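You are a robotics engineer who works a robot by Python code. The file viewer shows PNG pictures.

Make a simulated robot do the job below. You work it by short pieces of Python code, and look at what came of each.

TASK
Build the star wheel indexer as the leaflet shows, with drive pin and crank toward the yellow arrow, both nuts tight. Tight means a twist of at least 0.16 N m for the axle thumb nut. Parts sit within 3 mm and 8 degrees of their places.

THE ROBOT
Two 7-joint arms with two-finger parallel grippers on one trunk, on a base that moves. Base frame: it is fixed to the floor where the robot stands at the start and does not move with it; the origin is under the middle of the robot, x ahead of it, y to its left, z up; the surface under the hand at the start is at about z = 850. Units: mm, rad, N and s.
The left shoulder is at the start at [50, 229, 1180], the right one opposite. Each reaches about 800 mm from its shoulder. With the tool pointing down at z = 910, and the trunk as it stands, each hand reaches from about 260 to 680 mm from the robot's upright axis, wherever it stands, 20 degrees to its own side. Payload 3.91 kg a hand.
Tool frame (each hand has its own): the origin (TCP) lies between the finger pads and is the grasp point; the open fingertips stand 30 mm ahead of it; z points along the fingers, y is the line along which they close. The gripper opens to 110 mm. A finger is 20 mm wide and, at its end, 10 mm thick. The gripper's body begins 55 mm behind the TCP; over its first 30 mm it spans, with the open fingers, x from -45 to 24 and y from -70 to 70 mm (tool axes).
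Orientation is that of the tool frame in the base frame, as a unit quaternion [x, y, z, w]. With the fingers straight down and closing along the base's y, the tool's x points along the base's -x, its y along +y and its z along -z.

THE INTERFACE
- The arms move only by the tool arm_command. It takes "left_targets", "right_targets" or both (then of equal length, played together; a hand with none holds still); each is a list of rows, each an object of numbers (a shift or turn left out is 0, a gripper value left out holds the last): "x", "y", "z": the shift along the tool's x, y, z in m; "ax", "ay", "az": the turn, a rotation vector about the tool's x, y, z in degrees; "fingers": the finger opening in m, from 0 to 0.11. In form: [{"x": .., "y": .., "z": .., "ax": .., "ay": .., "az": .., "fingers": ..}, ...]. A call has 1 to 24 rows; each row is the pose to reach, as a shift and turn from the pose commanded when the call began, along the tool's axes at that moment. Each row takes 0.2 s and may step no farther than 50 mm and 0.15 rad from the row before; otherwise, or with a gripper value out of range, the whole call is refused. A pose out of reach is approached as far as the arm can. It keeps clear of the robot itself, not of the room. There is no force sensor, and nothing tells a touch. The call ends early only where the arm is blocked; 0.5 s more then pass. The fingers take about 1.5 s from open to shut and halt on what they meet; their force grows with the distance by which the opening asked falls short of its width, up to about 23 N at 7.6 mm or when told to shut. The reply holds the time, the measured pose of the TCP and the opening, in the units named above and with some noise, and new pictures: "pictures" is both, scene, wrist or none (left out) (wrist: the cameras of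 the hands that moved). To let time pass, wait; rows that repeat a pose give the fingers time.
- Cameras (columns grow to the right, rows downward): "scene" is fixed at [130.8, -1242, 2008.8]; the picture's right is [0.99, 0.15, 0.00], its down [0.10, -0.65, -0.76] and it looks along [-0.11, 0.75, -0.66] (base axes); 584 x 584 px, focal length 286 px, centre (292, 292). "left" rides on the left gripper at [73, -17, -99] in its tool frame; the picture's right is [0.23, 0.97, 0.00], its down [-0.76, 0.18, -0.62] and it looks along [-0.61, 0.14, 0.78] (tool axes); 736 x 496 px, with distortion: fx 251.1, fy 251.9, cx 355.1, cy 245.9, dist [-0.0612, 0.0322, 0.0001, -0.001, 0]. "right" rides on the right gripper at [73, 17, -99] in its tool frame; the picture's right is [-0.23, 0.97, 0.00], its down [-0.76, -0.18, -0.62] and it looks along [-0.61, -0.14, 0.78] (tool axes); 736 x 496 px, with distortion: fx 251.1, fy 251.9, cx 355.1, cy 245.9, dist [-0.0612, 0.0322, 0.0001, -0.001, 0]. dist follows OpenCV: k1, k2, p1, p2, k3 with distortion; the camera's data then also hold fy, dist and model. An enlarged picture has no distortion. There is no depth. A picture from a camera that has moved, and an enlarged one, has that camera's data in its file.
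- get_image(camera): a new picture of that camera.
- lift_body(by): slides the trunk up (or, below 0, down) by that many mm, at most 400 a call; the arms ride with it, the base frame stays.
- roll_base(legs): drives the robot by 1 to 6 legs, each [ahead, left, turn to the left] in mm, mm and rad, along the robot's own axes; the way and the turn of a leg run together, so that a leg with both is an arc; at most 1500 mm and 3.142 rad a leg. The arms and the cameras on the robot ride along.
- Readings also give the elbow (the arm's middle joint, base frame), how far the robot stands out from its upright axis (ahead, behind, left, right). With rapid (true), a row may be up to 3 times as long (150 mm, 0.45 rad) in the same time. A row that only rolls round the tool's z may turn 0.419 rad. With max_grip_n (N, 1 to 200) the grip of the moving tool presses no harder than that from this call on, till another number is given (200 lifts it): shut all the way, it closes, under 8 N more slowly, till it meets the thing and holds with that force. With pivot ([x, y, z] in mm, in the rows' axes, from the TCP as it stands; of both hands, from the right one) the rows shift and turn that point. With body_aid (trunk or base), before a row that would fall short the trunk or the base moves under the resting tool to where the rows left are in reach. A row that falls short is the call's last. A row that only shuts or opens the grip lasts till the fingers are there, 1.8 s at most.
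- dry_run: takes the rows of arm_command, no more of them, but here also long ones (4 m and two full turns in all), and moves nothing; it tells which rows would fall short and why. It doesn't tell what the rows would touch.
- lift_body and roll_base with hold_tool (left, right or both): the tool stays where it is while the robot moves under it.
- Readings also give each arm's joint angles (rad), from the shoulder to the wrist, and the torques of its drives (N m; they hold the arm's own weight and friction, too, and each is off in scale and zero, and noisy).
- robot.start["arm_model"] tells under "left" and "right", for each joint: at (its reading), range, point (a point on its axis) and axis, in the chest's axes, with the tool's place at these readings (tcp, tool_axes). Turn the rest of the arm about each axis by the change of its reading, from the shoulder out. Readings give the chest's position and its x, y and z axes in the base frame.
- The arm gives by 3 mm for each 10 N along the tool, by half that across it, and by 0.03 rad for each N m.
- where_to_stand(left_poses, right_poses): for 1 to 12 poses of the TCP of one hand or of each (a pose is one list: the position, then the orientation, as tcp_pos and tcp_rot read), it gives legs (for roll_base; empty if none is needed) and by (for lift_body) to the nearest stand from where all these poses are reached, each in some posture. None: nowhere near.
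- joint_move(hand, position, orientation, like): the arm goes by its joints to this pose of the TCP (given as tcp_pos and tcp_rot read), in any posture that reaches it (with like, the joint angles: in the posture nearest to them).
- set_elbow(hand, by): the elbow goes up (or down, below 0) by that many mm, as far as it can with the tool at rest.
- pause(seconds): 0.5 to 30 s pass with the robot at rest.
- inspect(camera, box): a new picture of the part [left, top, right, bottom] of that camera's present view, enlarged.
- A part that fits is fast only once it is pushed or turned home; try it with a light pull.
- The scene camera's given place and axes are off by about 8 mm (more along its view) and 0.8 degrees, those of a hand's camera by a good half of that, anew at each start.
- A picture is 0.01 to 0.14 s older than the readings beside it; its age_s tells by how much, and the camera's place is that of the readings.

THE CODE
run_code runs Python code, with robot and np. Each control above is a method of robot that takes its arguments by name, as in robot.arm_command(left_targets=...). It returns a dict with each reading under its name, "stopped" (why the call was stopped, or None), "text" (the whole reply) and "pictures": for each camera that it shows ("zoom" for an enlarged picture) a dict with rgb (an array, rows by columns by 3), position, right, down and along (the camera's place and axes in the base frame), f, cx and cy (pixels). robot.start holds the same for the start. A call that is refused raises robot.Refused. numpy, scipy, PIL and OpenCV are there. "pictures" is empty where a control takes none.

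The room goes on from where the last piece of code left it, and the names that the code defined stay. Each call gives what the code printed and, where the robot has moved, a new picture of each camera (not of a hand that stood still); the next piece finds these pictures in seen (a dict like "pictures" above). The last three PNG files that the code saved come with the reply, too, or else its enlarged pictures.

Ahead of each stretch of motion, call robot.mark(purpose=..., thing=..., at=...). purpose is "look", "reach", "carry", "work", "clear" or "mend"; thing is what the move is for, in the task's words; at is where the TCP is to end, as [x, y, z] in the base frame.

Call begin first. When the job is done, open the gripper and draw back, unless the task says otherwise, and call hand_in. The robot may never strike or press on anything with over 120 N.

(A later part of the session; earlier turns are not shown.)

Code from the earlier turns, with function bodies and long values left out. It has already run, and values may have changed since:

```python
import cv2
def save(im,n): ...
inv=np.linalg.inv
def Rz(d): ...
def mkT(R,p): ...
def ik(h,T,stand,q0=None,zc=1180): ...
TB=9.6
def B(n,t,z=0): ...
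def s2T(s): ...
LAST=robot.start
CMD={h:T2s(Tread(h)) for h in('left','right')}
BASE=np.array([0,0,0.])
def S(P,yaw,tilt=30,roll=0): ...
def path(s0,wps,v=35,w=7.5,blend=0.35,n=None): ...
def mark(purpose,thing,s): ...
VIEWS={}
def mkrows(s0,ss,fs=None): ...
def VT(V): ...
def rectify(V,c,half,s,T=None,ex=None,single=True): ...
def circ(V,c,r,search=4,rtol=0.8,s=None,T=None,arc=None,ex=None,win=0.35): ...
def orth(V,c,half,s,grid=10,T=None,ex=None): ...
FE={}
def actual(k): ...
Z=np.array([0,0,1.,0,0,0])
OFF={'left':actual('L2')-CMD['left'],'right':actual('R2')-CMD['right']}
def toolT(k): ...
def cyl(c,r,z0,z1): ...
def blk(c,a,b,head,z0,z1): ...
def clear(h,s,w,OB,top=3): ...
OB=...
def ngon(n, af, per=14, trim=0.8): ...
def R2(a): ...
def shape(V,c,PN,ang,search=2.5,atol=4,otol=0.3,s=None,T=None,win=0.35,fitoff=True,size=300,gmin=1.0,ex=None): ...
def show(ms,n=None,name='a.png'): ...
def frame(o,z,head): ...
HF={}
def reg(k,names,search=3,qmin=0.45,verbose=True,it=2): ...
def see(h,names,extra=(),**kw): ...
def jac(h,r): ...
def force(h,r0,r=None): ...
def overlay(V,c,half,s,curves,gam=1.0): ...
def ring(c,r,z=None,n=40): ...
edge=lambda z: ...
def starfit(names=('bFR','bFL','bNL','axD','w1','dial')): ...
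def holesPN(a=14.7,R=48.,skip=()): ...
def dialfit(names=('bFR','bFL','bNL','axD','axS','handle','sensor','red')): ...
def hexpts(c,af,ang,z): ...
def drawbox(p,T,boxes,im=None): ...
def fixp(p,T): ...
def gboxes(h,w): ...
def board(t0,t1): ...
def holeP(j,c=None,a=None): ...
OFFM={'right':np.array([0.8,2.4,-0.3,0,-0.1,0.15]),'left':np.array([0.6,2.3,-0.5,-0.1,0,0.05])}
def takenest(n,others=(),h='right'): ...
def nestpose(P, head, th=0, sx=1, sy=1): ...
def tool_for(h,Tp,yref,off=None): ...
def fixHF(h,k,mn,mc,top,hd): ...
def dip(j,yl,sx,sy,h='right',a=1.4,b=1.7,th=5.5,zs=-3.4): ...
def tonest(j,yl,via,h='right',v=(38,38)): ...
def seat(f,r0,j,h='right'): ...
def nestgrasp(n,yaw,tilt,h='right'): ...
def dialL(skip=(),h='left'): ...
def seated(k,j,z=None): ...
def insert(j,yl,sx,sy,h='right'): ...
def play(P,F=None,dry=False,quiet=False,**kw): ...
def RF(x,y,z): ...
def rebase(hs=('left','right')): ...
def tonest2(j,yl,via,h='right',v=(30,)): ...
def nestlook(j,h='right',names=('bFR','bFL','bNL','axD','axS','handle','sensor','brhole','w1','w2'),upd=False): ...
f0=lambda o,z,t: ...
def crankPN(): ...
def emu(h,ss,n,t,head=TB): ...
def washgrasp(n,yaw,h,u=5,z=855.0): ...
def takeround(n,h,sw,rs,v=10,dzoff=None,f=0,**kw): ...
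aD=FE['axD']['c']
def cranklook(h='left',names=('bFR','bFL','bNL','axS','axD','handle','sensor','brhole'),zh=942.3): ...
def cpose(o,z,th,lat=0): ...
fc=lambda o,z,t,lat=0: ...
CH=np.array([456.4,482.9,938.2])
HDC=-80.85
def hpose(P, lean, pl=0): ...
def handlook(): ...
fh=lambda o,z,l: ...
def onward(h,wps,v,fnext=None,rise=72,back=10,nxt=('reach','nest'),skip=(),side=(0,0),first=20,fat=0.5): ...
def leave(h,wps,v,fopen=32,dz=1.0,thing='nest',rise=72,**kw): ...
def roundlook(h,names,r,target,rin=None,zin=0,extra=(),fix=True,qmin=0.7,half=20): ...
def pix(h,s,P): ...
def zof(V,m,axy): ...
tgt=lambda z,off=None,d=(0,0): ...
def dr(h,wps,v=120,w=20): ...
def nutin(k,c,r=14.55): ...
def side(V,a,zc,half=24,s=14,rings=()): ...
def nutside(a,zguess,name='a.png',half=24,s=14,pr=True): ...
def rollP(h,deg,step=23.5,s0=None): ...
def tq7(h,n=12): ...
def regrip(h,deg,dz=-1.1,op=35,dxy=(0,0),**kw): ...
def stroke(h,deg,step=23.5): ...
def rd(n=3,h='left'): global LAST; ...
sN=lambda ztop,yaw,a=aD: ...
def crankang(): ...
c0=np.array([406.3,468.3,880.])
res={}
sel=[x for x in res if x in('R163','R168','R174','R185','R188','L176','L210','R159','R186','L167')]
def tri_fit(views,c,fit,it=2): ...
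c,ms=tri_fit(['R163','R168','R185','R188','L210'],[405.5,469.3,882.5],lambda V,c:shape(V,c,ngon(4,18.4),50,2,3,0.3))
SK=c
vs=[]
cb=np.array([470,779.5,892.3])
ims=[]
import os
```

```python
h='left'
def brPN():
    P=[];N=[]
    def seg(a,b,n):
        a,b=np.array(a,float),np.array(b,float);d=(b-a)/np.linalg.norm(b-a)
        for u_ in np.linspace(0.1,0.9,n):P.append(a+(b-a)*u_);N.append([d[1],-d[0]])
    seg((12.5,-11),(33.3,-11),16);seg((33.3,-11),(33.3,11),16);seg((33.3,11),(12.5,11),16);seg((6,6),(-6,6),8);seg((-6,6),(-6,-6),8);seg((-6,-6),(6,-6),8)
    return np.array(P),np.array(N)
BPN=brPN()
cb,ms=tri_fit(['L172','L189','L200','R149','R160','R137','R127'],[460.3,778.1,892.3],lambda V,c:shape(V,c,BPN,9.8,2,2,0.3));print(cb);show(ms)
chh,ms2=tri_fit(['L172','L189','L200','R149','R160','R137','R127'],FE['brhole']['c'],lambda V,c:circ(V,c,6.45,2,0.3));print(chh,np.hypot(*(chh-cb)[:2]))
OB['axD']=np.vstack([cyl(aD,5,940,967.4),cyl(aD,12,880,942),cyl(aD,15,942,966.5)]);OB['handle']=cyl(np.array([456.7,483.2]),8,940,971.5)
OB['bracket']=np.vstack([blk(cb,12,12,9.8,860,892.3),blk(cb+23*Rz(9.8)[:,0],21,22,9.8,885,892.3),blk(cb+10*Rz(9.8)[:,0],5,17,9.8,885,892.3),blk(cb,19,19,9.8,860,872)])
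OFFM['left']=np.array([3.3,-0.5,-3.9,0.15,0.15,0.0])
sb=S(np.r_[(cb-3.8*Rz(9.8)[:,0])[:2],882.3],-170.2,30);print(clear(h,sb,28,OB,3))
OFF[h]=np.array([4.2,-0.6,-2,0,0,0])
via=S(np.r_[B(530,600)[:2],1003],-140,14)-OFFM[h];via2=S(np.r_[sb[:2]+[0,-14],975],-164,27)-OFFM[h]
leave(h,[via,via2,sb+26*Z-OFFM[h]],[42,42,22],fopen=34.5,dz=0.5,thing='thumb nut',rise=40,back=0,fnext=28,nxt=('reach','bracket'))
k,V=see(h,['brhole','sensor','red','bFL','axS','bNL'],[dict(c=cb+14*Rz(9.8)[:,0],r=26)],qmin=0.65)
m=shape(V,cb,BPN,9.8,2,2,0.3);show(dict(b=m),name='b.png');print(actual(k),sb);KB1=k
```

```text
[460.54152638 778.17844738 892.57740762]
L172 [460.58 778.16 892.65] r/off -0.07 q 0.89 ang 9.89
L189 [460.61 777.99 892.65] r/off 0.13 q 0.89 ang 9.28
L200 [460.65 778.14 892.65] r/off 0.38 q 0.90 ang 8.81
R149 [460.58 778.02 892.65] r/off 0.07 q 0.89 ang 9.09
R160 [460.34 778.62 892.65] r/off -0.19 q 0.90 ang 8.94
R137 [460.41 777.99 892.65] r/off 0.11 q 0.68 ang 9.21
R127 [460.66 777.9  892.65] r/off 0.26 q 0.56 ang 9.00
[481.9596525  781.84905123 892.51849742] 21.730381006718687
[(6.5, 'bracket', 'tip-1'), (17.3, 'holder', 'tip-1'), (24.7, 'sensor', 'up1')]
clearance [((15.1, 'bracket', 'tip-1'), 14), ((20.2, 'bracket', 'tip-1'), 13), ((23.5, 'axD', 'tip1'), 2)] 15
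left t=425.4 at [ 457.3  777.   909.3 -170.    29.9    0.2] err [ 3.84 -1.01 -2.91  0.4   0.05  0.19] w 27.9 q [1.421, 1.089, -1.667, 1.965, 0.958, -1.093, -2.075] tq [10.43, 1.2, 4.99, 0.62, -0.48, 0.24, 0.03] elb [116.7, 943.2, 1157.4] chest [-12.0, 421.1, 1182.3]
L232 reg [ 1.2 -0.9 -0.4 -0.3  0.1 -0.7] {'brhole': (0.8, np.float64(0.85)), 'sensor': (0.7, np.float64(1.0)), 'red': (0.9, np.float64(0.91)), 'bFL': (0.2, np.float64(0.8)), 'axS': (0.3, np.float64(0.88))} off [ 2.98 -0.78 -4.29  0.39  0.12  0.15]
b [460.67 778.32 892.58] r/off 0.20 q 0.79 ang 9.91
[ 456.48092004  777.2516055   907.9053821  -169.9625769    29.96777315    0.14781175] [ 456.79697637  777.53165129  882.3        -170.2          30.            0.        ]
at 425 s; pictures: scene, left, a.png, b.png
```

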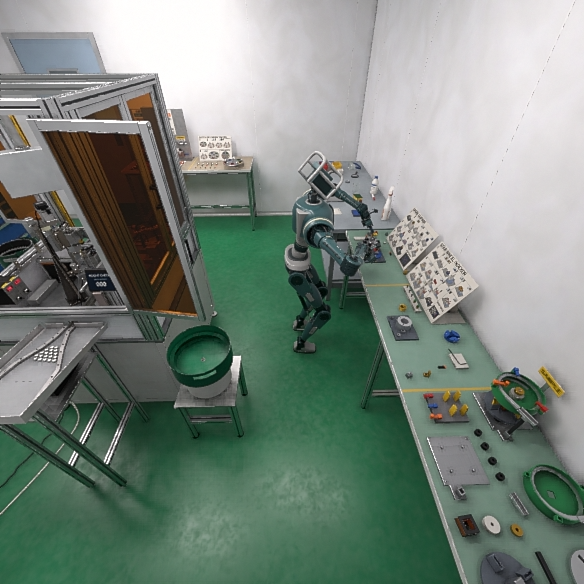

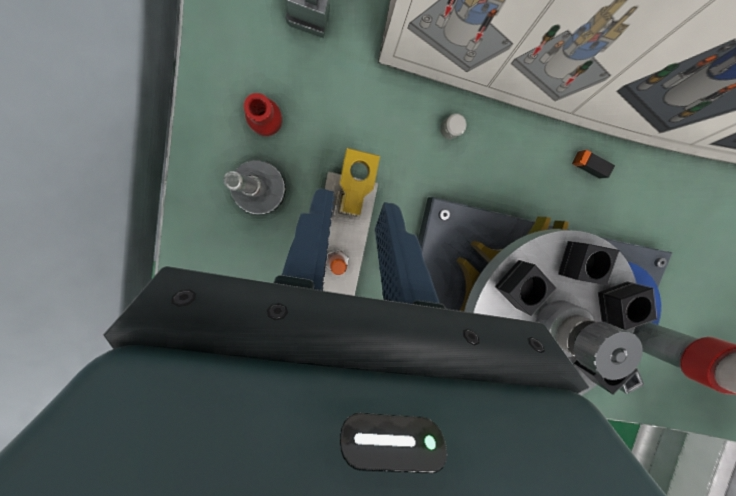

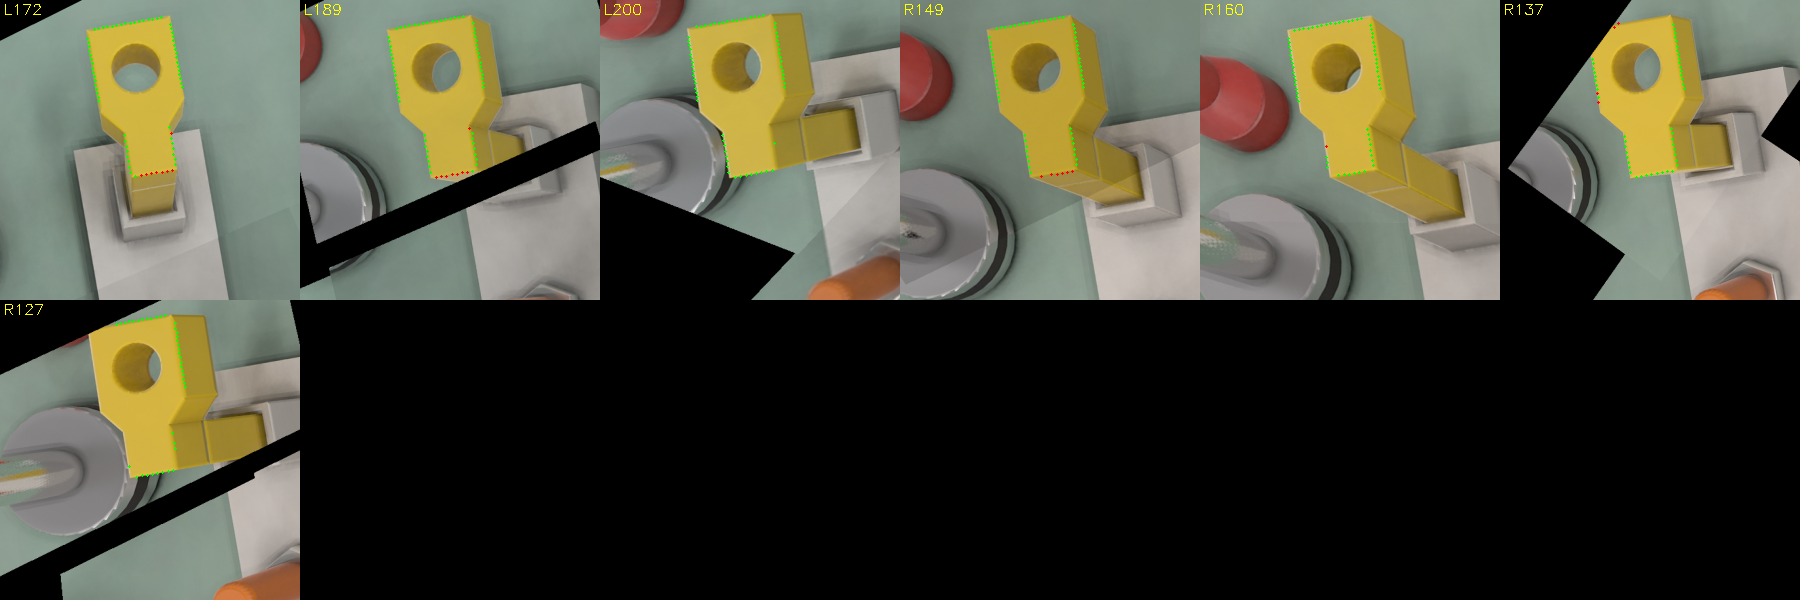

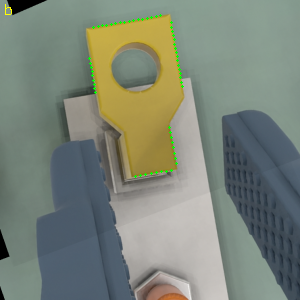

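```python
s1=sb-np.array([3.6,0.3,-3.7,0,0,0]);s1[3:]=CMD[h][3:];s1[:2]-=0.5*Rz(9.8)[:2,0]
play({h:path(CMD[h],[s1],11)})
k,V=see(h,['brhole','sensor','red','bFL','bNL'],[dict(c=cb+14*Rz(9.8)[:,0],r=26)],qmin=0.65)
m=shape(V,cb,BPN,9.8,2,2,0.3);a=actual(k);d=Rz(-m['ang'])@(a[:3]-m['c']);print('tip in bracket frame',d.round(2),'ang',m['ang'],a[3]+180)
assert abs(d[1])<3.5
s=CMD[h].copy();s[:3]+=Rz(9.8)@[min(0,-3.6-d[0]),-0.85*d[1],0]
play({h:np.array([s,s])},{h:[None,0]})
k,V=see(h,['sensor','red','bFL','bNL'],[dict(c=cb+14*Rz(9.8)[:,0],r=26)],qmin=0.65)
m=shape(V,cb,BPN,9.8,2.5,2,0.3,size=600);a=actual(k);d=Rz(-m['ang'])@(a[:3]-m['c']);print('tip in bracket frame',d.round(2),'ang',m['ang'],a[3]+180,m['c']);save(m['dbg'],'b.png');KB2=k
```

```text
left t=426.5 at [ 456.   777.   882.  -169.8   29.8    0.1] err [ 3.26 -0.16 -4.04  0.53 -0.08  0.1 ] w 27.9 q [1.403, 1.073, -1.724, 1.946, 0.906, -1.04, -2.033] tq [10.37, 0.81, 5.03, 0.77, -0.49, 0.26, 0.02] elb [119.6, 941.0, 1149.8] chest [-12.6, 419.3, 1180.9]
L233 reg [-0.4  0.6 -0.3 -0.3 -0.3 -0. ] {'sensor': (0.4, np.float64(1.0)), 'red': (0.3, np.float64(0.93)), 'bFL': (0.2, np.float64(0.75))} off [ 2.2  -0.63 -3.93  0.52 -0.07  0.16]
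tip in bracket frame [ -6.14  -0.67 -10.51] ang 9.998754474855485 10.1743926941067
left t=427.4 at [ 453.6  776.7  884.4 -170.2   29.9    0.1] err [ 1.03 -1.02 -1.61  0.17  0.02  0.13] w 11.2 q [1.405, 1.075, -1.723, 1.946, 0.909, -1.038, -2.04] tq [9.94, 0.53, 5.05, 1.01, -0.39, 0.29, 0.02] elb [120.8, 941.7, 1150.4] chest [-12.8, 419.3, 1180.9]
L234 reg [ 1.6  0.1 -0.5  0.2  0.4  0.4] {'red': (0.2, np.float64(0.91)), 'bFL': (0.1, np.float64(0.75))} off [ 2.22 -1.07 -2.81  0.23  0.01  0.14]
tip in bracket frame [-6.11  0.27 -9.39] ang 10.378963645441912 9.88244048655747 [460.89116579 777.47413314 892.57740762]
at 427 s; pictures: scene, left, b.png
```

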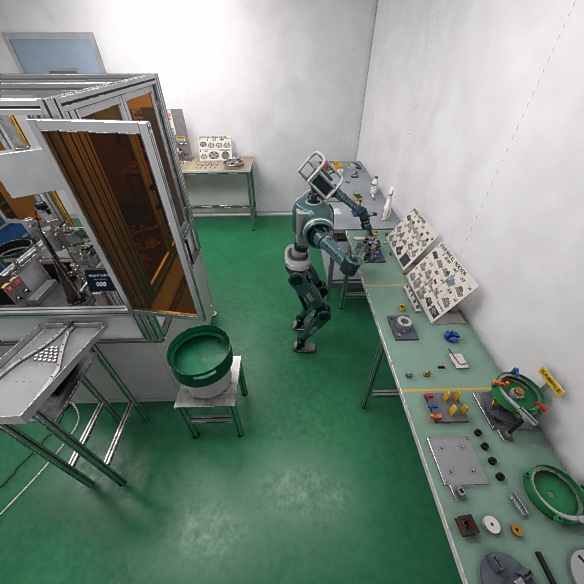

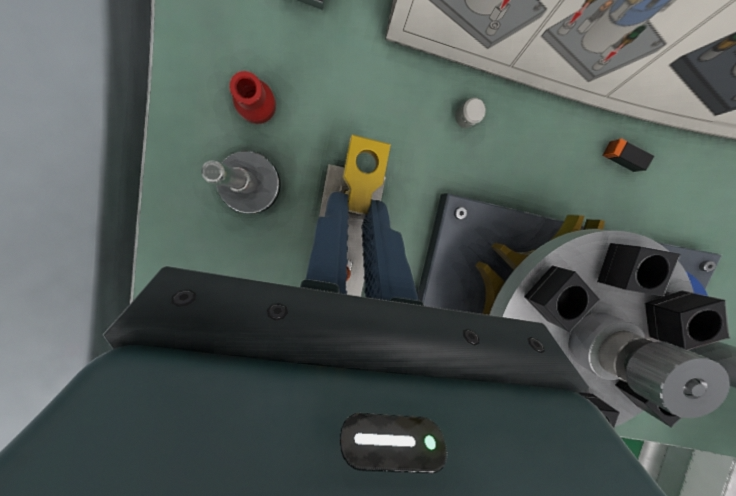

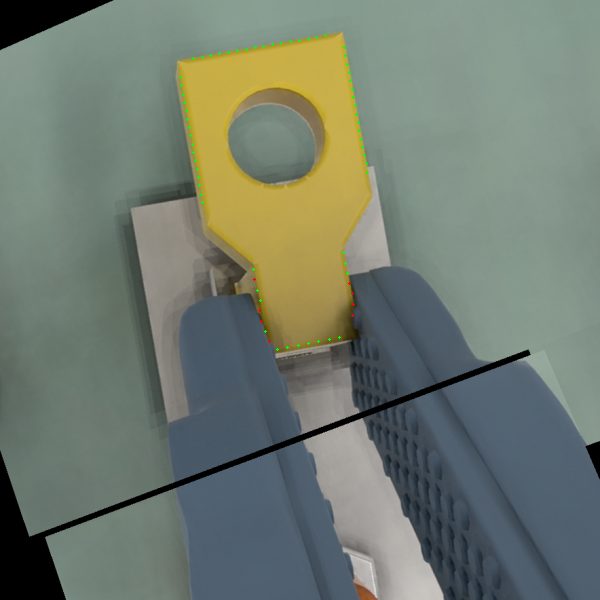

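```python
HF[h]=inv(toolT(k))@frame(m['c'],Rz(10)@np.array([np.sin(np.radians(1.2)),0,1]),m['ang'])
OB.pop('bracket');FE['brhole_old']=FE.pop('brhole')
OB['holder']=np.vstack([OB['holder'],blk(cb,19,19,9.8,860,872)])
OB['crank']=np.vstack([cyl(aD,16,930,942),blk(aD+20*Rz(HDC)[:,0],40,26,HDC,929,941),cyl(CH,10,929,941)])
OB['socket']=blk(SK,18.6,18.6,49.8,860,882.6)
BL=43;BH=49.85
BPTS=np.vstack([blk([0,0],12,12,0,-BL,0),blk([23,0],21,22,0,-7.5,0)])
bpose=lambda dz,dx=0:frame(SK+[0,0,dz+BL]+dx*Rz(BH)[:,0],[0,0,1],BH)
offm=np.array([3.3,-0.2,-2.3,0.15,0.1,0.1])
s0=CMD[h].copy();s1=tool_for(h,bpose(5),-130,offm)
w1=s0+34*Z;w1[:2]+=[0.5,0.1];w2_=s0+105*Z;w2_[:2]+=[-12,-35];w2_[3]+=6
w3=tool_for(h,bpose(70,-12),-130,offm);w3[:2]+=[-6,25];w3[3]-=4;w4=tool_for(h,bpose(28,-4),-130,offm)
P=path(s0,[w1,w2_,w3,w4,s1],[13,32,42,28,12])
from scipy.spatial import cKDTree
def partclear(h,P,PTS,off,skip=()):
    tr={kk:cKDTree(x) for kk,x in OB.items() if kk not in skip};out=[]
    for s in P:
        T=s2T(s+off)@HF[h];Q=PTS@T[:3,:3].T+T[:3,3];out.append(min((round(float(t.query(Q)[0].min()),1),kk) for kk,t in tr.items()))
    return out
print(partclear(h,P,BPTS,offm));print([clear(h,s+offm,12,OB,1)[0] for s in P][-6:]);print((P[:5,:3]-s0[:3]).round(1))
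sf=tool_for(h,bpose(-22),-130,offm);print(clear(h,sf+offm,24,OB,3))
print(robot.dry_run(left_targets=mkrows(CMD[h],np.vstack([P,[sf]])))['text'][:400])
# distance between the two grippers
def gpts(h,s,w):
    T=s2T(s);L=[]
    for lo,hi in gboxes(h,w).values():
        g=np.stack(np.meshgrid(*[np.linspace(a,b,max(2,int((b-a)/8))) for a,b in zip(lo,hi)]),-1).reshape(-1,3);L.append(g)
    return np.vstack(L)@T[:3,:3].T+T[:3,3]
tR=cKDTree(gpts('right',CMD['right']+OFF['right'],33));print([round(tR.query(gpts(h,s+offm,24))[0].min()) for s in list(P[-5:])+[sf]])
```

```text
[(0.6, 'holder'), (1.2, 'holder'), (8.9, 'holder'), (29.5, 'holder'), (54.0, 'sensor'), (59.9, 'h1'), (37.8, 'h1'), (28.3, 'h1'), (4.5, 'axS'), (12.4, 'axS'), (27.2, 'axD'), (20.0, 'axD'), (18.4, 'axD'), (17.4, 'crank'), (8.9, 'crank'), (7.6, 'crank'), (5.0, 'socket')]
[(38.4, 'axD', 'tip1'), (39.9, 'handle', 'tip1'), (38.1, 'crank', 'tip1'), (33.5, 'crank', 'tip1'), (31.8, 'crank', 'tip1'), (31.3, 'crank', 'tip1')]
[[  0.1   0.    4.4]
 [  0.2   0.   16.1]
 [ -0.2  -1.7  30.8]
 [ -2.8  -9.   51.5]
 [ -7.3 -21.9  77.7]]
[(8.5, 'socket', 'tip1'), (22.8, 'drv', 'tip-1'), (41.1, 'crank', 'mid1')]
every row is in reach
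[36, 21, 11, 2, 3, 2]
at 427 s; pictures: scene
```

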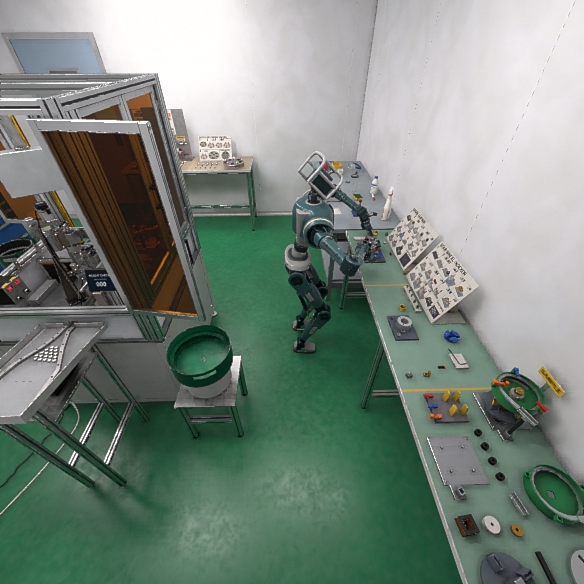

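```python
w2_=s0+128*Z;w2_[:2]+=[-18,-45];w2_[3]+=6
w3=tool_for(h,bpose(78,-14),-130,offm);w3[:2]+=[-12,35];w3[3]-=5
P=path(s0,[w1,w2_,w3,w4,s1],[13,34,42,30,12])
print(partclear(h,P,BPTS,offm));print((P[:5,:3]-s0[:3]).round(1))
PARK2=S(B(525,255,930),203,45,-17)
c,p=pix('right',PARK2,SK+[0,0,15]);print(c,p,pix('right',PARK2,np.r_[aD[:2],966])[1],pix('right',PARK2,FE['bFR']['c'])[1],ik('right',s2T(PARK2),BASE,LAST['right_joint angles'],1182),clear('right',PARK2,33,OB,2))
n=len(P);PR=path(CMD['right'],[PARK2-OFF['right']],n=8);PR=np.vstack([PR]+[PR[-1]]*(n-8))
print([round(cKDTree(gpts('right',b+OFF['right'],33)).query(gpts(h,s+offm,24))[0].min()) for s,b in zip(list(P[-6:])+[sf],PR[-7:])])
play({h:P,'right':PR},dry=True);
```

```text
[(0.6, 'holder'), (0.8, 'holder'), (7.9, 'holder'), (28.3, 'holder'), (53.2, 'sensor'), (70.2, 'h1'), (61.2, 'h1'), (50.2, 'h1'), (28.9, 'axS'), (19.6, 'axS'), (31.9, 'axS'), (33.0, 'axD'), (27.3, 'axD'), (21.3, 'axD'), (17.0, 'crank'), (8.8, 'crank'), (7.5, 'crank'), (5.0, 'socket')]
[[  0.1   0.    4.3]
 [  0.2   0.   15.7]
 [ -0.3  -1.5  29.8]
 [ -3.   -8.4  50.4]
 [ -8.  -20.6  77.2]]
[ 462.  268. 1058.] [230. 271.] [117. 202.] [277. 160.] (array([ 1.39,  1.11, -1.76,  2.25,  0.58, -0.77, -1.72]), 0.0, array([ 264.,  -43., 1150.])) [(110.4, 'crank', 'tip-1'), (112.7, 'handle', 'tip-1')]
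[82, 54, 36, 26, 24, 23, 15]
18 rows; every row is in reach
at 427 s; pictures: scene
```

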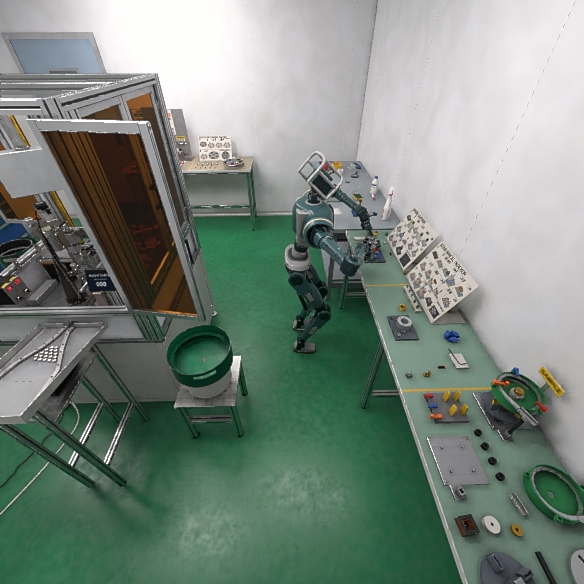

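```python
PARK2=S(B(540,212,930),205,45,-20)
print(pix('right',PARK2,SK+[0,0,15]),clear('right',PARK2,33,OB,2),ik('right',s2T(PARK2),BASE,LAST['right_joint angles'],1182))
PR=path(CMD['right'],[PARK2-OFF['right']],n=8);PR=np.vstack([PR]+[PR[-1]]*(n-8))
dd=[round(cKDTree(gpts('right',b+OFF['right'],33)).query(gpts(h,s+offm,24))[0].min()) for s,b in zip(list(P[-6:])+[sf],PR[-7:])];print(dd);assert min(dd)>35
mark('carry','bracket',sf);play({h:P,'right':PR});OFF[h]=offm.copy()
def boxedges(T,x0,x1,y0,y1,z0,z1,st=1.5):
    L=[]
    for a in(x0,x1):
        for b in(y0,y1):L+=[[a,b,z] for z in np.arange(z0,z1+.01,st)]
    for z in(z0,z1):
        for b in(y0,y1):L+=[[x,b,z] for x in np.arange(x0,x1+.01,st)]
        for a in(x0,x1):L+=[[a,y,z] for y in np.arange(y0,y1+.01,st)]
    return np.array(L)@T[:3,:3].T+T[:3,3]
def brlook(fix=True):
    Tp=s2T(CMD[h]+OFF[h])@HF[h]
    k,V=see(h,['bFR','bFL','axS','axD','bNL'],[dict(c=(Tp@[14,0,0,1])[:3],r=26),dict(c=SK,r=16)],qmin=0.65)
    Tp=toolT(k)@HF[h];hd=np.degrees(np.arctan2(Tp[1,0],Tp[0,0]));m=shape(V,Tp[:3,3],BPN,hd,2,2,0.3)
    print('top shift',(m['c']-Tp[:3,3]).round(2),'dang %.2f'%(m['ang']-hd),'hd %.2f'%hd,'post end - socket',(Rz(-BH)@((Tp@[0,0,-BL,1])[:3]-SK)).round(2),'axis',(Rz(-BH)@Tp[:3,2]*57.3).round(1)[:2])
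    kR,VR=see('right',['bFR','axS','axD','disc2'],[dict(c=SK+[0,0,20],r=38)],qmin=0.6)
    cur=[(boxedges(Tp,-6,6,-6,6,-BL,0),(0,255,0)),(boxedges(Tp,12.5,33.3,-11,11,-7.5,0),(0,255,255)),(boxedges(frame(SK,[0,0,1],BH),-9.3,9.3,-9.3,9.3,0,0),(255,0,0))]
    save(np.hstack([side(VR,SK+5*Rz(BH)[:,0],Tp[2,3]-26,34,12,cur),overlay(V,SK,34,12,cur)]),'a.png');return k,Tp,VR
k,Tp,VR=brlook()
```

```text
(array([ 490.,  222., 1055.]), array([210., 275.])) [(132.5, 'screws', 'tip1'), (141.3, 'gjaw', 'tip1')] (array([ 1.46,  1.23, -1.83,  2.15,  0.81, -0.54, -1.97]), 0.0, array([ 235.,  -64., 1163.]))
[132, 104, 86, 76, 73, 73, 65]
left t=431.5 at [ 402.2  465.3  919.9 -130.8   30.8    0.2] err [ 4.05 -0.43 -3.45  0.04 -0.16  0.17] w 11.0 q [1.649, -0.056, -1.873, 1.702, 1.272, -1.676, -0.663] tq [11.92, -0.03, 4.45, -0.5, -0.44, -0.33, 0.0] elb [310.4, 666.0, 1203.6] chest [-12.9, 421.1, 1183.6]
right t=431.5 at [499.4 299.2 926.7 205.3  45.  -19.9] err [ 2.64  3.09 -2.34  0.59 -0.02 -0.26] w 32.9 q [1.45, 1.232, -1.829, 2.136, 0.82, -0.524, -1.995] tq [9.1, 0.9, 6.93, 0.22, -0.23, 0.69, -0.04] elb [233.8, -63.6, 1161.9] chest [-12.9, 421.1, 1183.6]
L235 reg [-0.7  0.1  0.3  0.5  0.1 -0.4] {'axD': (0.2, np.float64(1.0))} off [ 2.86 -0.13 -3.43 -0.04 -0.35  0.13]
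top shift [0.1  0.09 0.  ] dang -0.21 hd 49.66 post end - socket [-0.5   0.35  3.83] axis [0.4 0. ]
R236 reg [ 0.2  0.   0.1  0.2 -0.1  0.3] {'bFR': (0.1, np.float64(0.77))} off [ 3.09  2.6  -2.56  0.63 -0.05 -0.18]
at 431 s; pictures: scene, right, left, a.png
```

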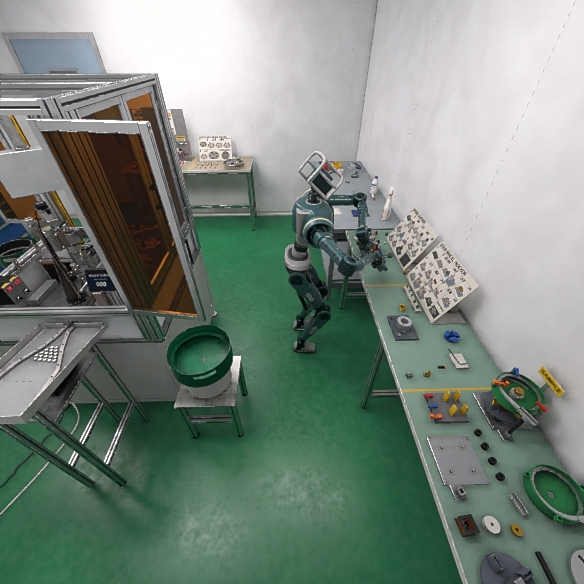

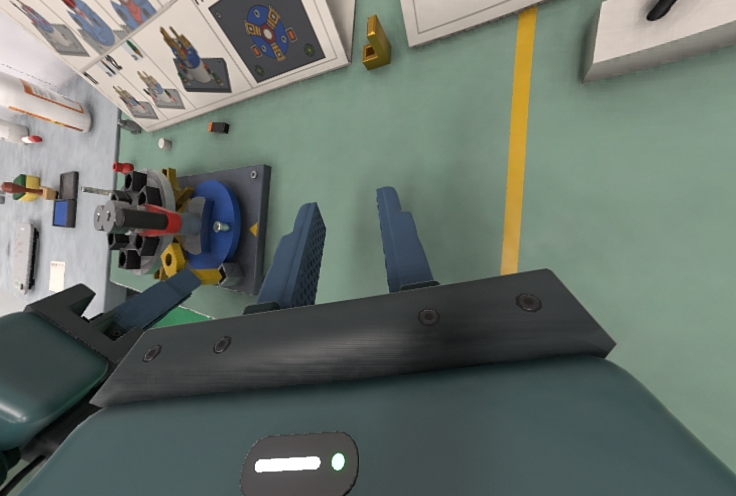

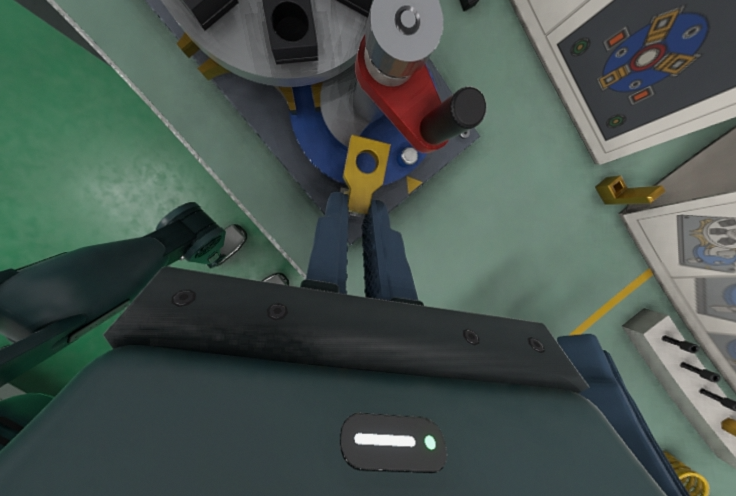

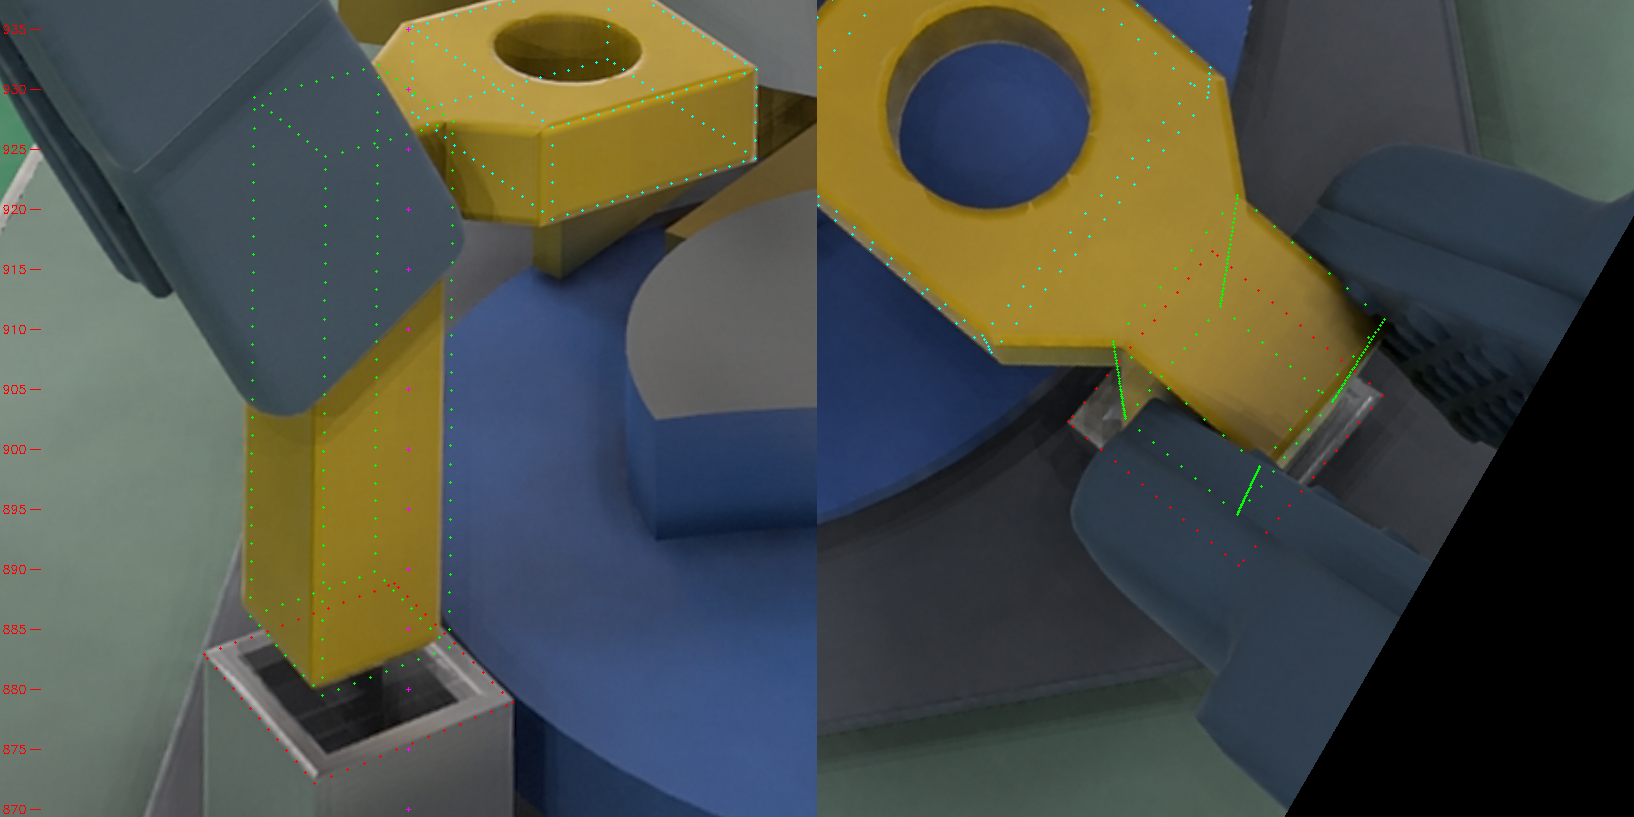

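```python
HF[h]=HF[h]@mkT(np.eye(3),[-0.45,0.2,0]);BL=42.4
off=OFF[h].copy();off[2]=-3.0;off[:2]+=[0.2,0]
fb=lambda dz:tool_for(h,bpose(dz),-130,off)
P=np.array([fb(z) for z in (3.2,1.2,-1,-3.5,-6.5,-9)])
r0=LAST;mark('work','bracket',fb(-22));play({h:P});print('force',force(h,r0))
k,Tp,VR=brlook()
```

```text
left t=432.9 at [ 402.1  465.2  907.4 -130.3   31.2    0. ] err [ 3.32 -0.7  -2.04  0.34 -0.21 -0.  ] w 11.0 q [1.625, -0.072, -1.895, 1.677, 1.25, -1.669, -0.653] tq [12.26, 0.16, 3.97, -0.23, -0.58, -0.43, 0.03] elb [308.3, 661.5, 1194.8] chest [-12.9, 421.0, 1183.6]
force [-0.7 -0.7  0.4]
L237 reg [ 0.1  0.1 -0.4 -0.4 -0.4 -0. ] {} off [ 3.56 -0.47 -3.18  0.37 -0.08  0.1 ]
top shift [0.64 0.41 0.  ] dang -0.31 hd 50.25 post end - socket [ 0.22 -0.55 -9.16] axis [-0.3 -0. ]
R238 reg [ 0.2 -0.   0.1  0.3 -0.   0.3] {'bFR': (0.1, np.float64(0.77))} off [ 3.05  2.57 -2.58  0.63 -0.05 -0.18]
at 433 s; pictures: scene, left, a.png
```

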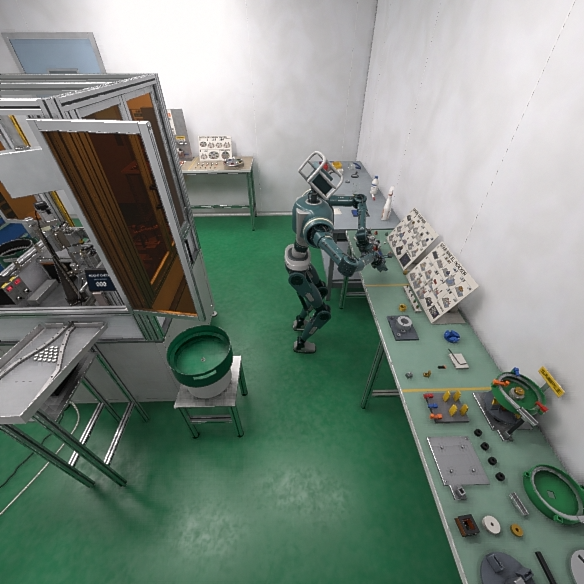

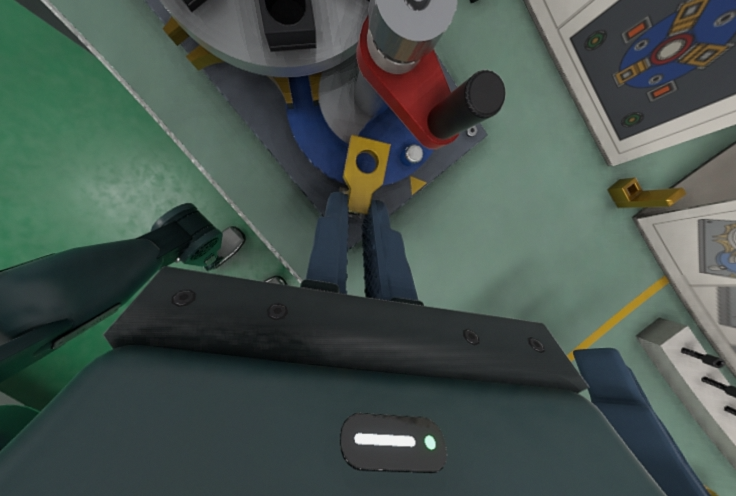

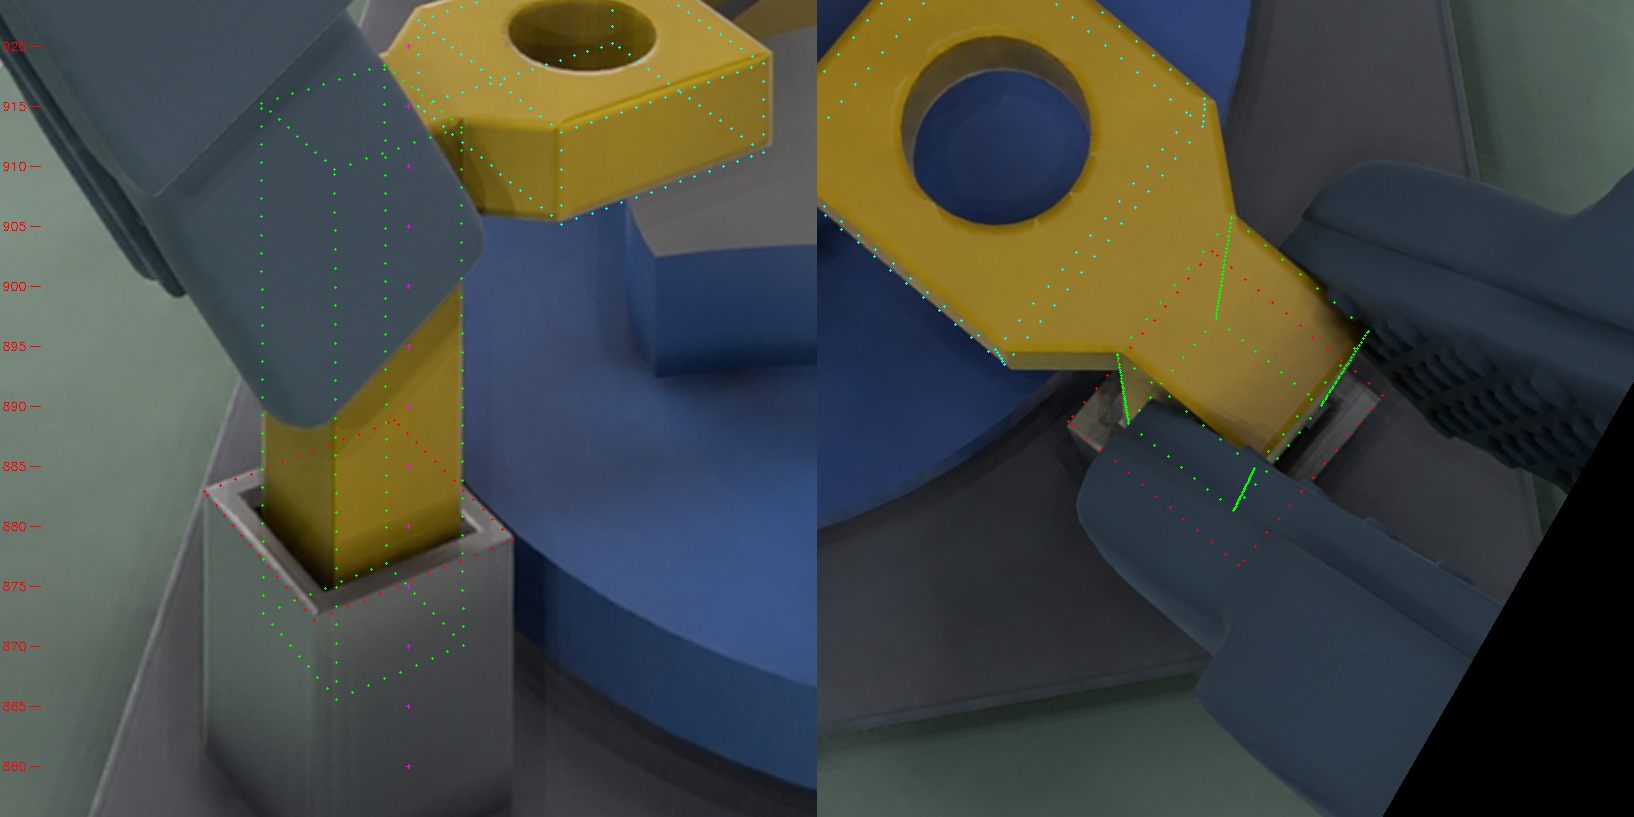

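```python
P=np.array([fb(z) for z in (-11.5,-15,-18,-20.5,-22,-23)])
play({h:P});print('force',force(h,r0))
k,Tp,VR=brlook();print(Tp[:3,3])
```

```text
left t=434.2 at [ 402.3  464.5  895.  -130.3   31.5    0.2] err [ 3.46 -1.33 -0.45  0.34  0.12  0.15] w 11.0 q [1.602, -0.079, -1.916, 1.665, 1.227, -1.656, -0.644] tq [10.8, -0.34, 3.5, -0.06, -0.38, 0.07, 0.06] elb [312.4, 659.9, 1185.5] chest [-13.3, 421.1, 1183.7]
force [-0.7  0.2  3.9]
L239 reg [0.4 0.5 0.2 0.2 0.4 0.1] {} off [ 2.86  0.56 -0.43  0.35  0.05  0.06]
top shift [0.66 0.44 0.  ] dang -0.32 hd 50.23 post end - socket [  0.62   0.67 -20.39] axis [-0.4 -0.1]
R240 reg [ 0.2 -0.   0.1  0.   0.   0. ] {'bFR': (0.1, np.float64(0.73))} off [ 2.79  2.62 -2.27  0.66 -0.02 -0.16]
[405.19940343 470.50544785 904.60425373]
at 434 s; pictures: scene, left, a.png
```

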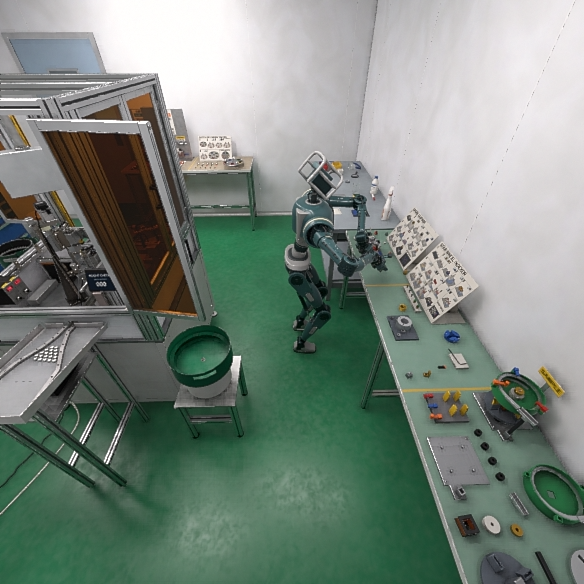

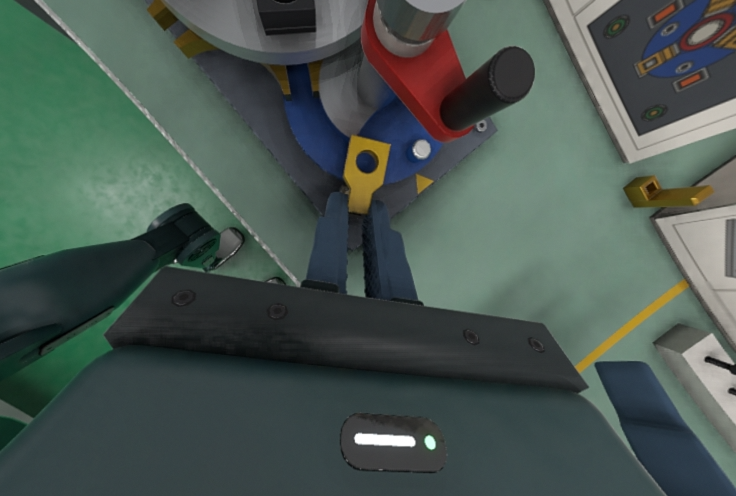

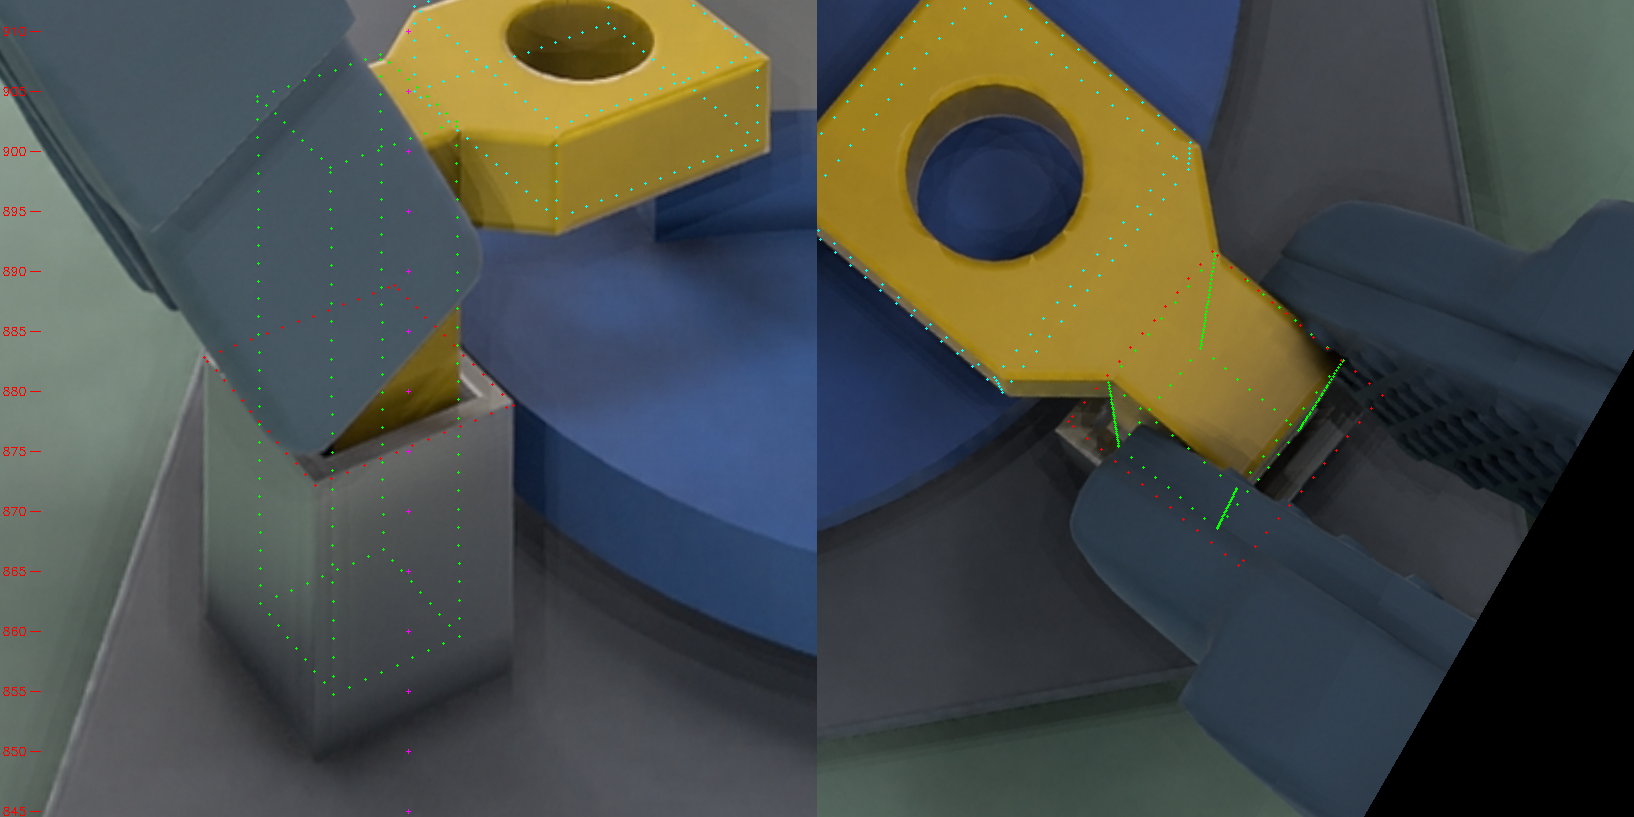

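```python
exL=np.c_[Rz(TB)@[0.492,0,0.871],Rz(TB)@[0,1,0],Rz(TB)@[-0.871,0,0.492]]
LP=lambda s_,t_:Rz(TB)@np.array([697+s_*0.492,t_,851+s_*0.871])
best=[]
for kk,V in VIEWS.items():
    for nm,(s_,t_) in dict(above=(42,-172),full=(42,-98),s13=(42,-25)).items():
        try:im,lab,g=rectify(V,LP(s_,t_),30,1,None,exL)
        except Exception:continue
        if (lab>=0).mean()>0.9:
            f_=min(V['ts'][i]['f'] for i in np.unique(lab[lab>=0]));best.append((nm,round(f_/np.linalg.norm(VT(V)[:3,3]-LP(s_,t_)),2),kk))
print(sorted(best,reverse=True));print(len(os.listdir('pics')),sorted(os.listdir('pics'))[:10])
sv=[side(VIEWS[x],FE['sensor']['c'],868,20,10) for x in ('L182','L200','L190')]+[cv2.resize(orth(VIEWS['L172'],np.r_[FE['sensor']['c'][:2],863.],16,12.5,5),(401,401))]
save(np.hstack(sv),'b.png')
```

```text
[('s13', np.float64(2.66), 'R1'), ('s13', np.float64(2.63), 'R0'), ('s13', np.float64(2.46), 'L1'), ('s13', np.float64(2.12), 'L0'), ('full', np.float64(2.75), 'R1'), ('full', np.float64(2.65), 'R0'), ('full', np.float64(2.34), 'L1'), ('full', np.float64(2.03), 'L0'), ('above', np.float64(2.79), 'R1'), ('above', np.float64(2.56), 'R0'), ('above', np.float64(2.27), 'L1'), ('above', np.float64(1.9), 'L0')]
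3082 ['000_left.json', '000_left.png', '000_right.json', '000_right.png', '000_scene.json', '000_scene.png', '001_left.json', '001_left.png', '001_right.json', '001_right.png']
at 434 s; pictures: b.png
```

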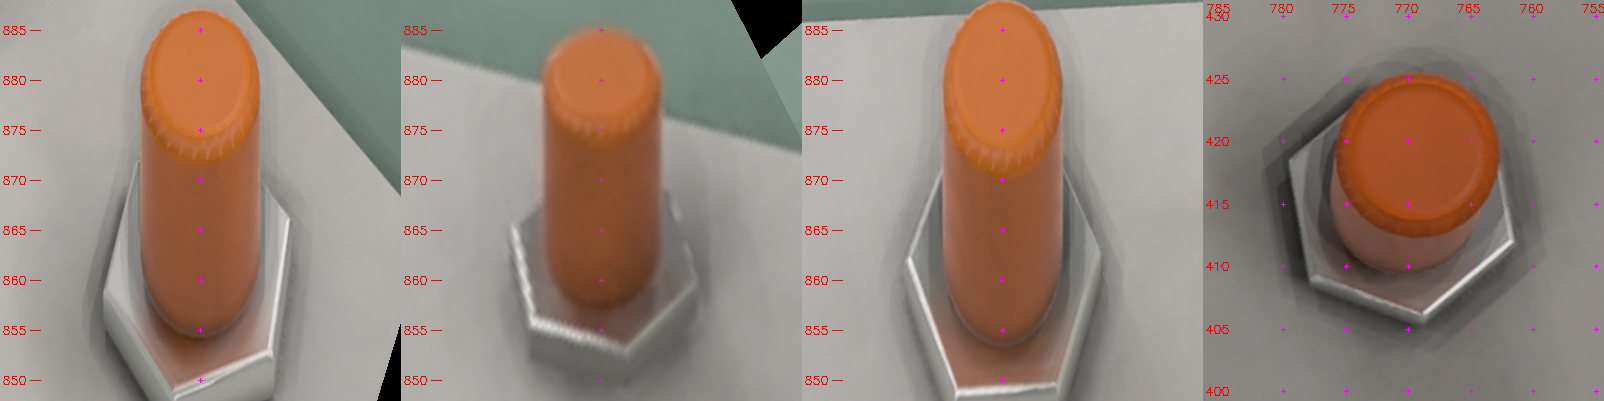

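```python
ims=[]
for t_ in (-25,-98,-172):
    im,lab,g=rectify(VIEWS['R1'],LP(42,t_),42,7,None,exL);ims.append(np.clip(im,0,255).astype(np.uint8))
save(np.hstack(ims),'b.png')
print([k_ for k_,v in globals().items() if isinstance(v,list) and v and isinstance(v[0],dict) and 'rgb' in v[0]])
```

```text
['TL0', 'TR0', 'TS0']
at 434 s; pictures: b.png
```

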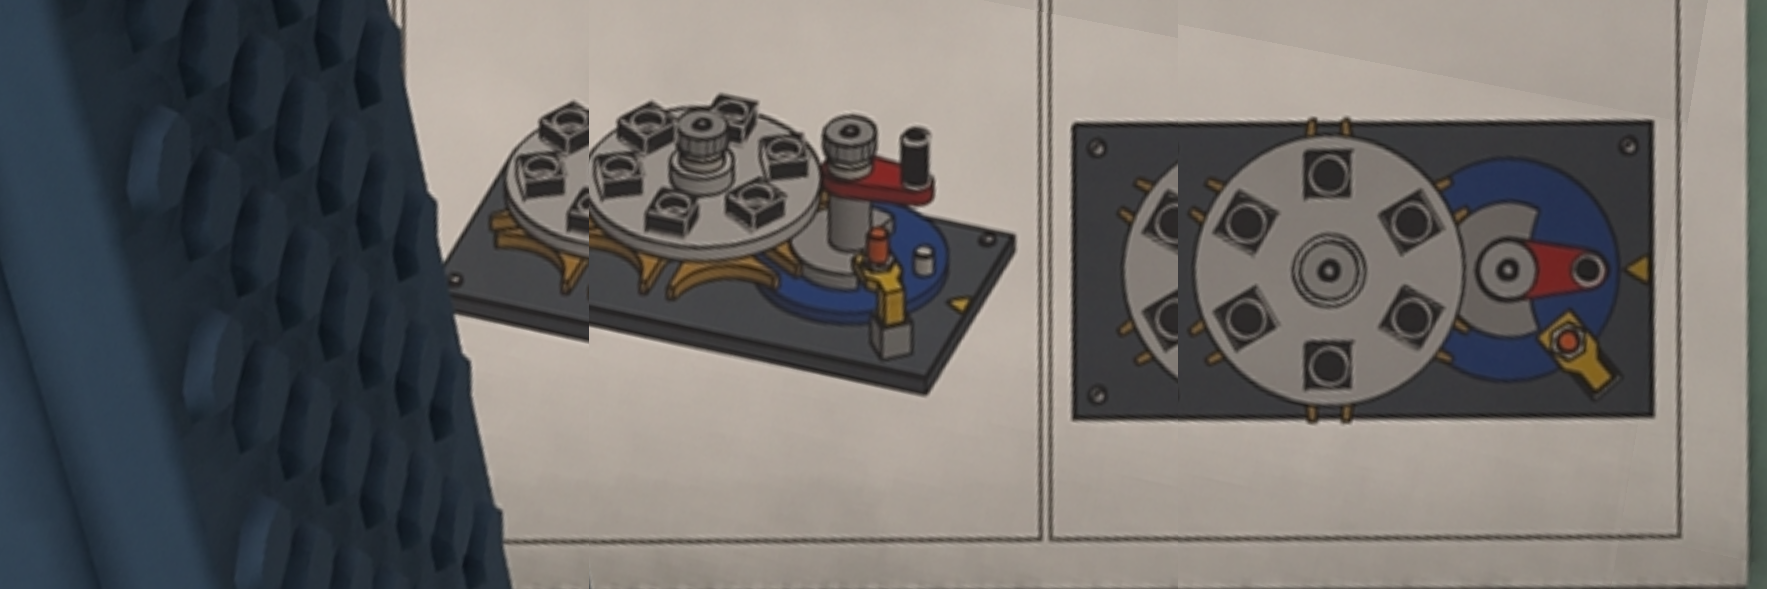

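```python
ims=[]
for kk in('R1','R0','L1'):
    im,lab,g=rectify(VIEWS[kk],LP(35.3,-185.7),9,28,None,exL);im=np.clip((im-20)*1.7,0,255);ims.append(im.astype(np.uint8))
save(np.hstack(ims),'b.png')
m=shape(VIEWS['L172'],np.r_[FE['sensor']['c'][:2],862.7],ngon(6,17),39.8,1.5,5,0.4);print(m['c'],m['ang'],m['off'],m['q'])
m=shape(VIEWS['L232'],np.r_[FE['sensor']['c'][:2],862.7],ngon(6,17),39.8,1.5,5,0.4);print(m['c'],m['ang'],m['off'],m['q'])
```

```text
[415.95261735 770.66257717 862.7       ] 39.897281403974 -0.06643409340953321 0.7261904761904762
[415.73768181 770.71551593 862.7       ] 40.09693633364654 -0.023373119084468597 0.6190476190476191
at 434 s; pictures: b.png
```

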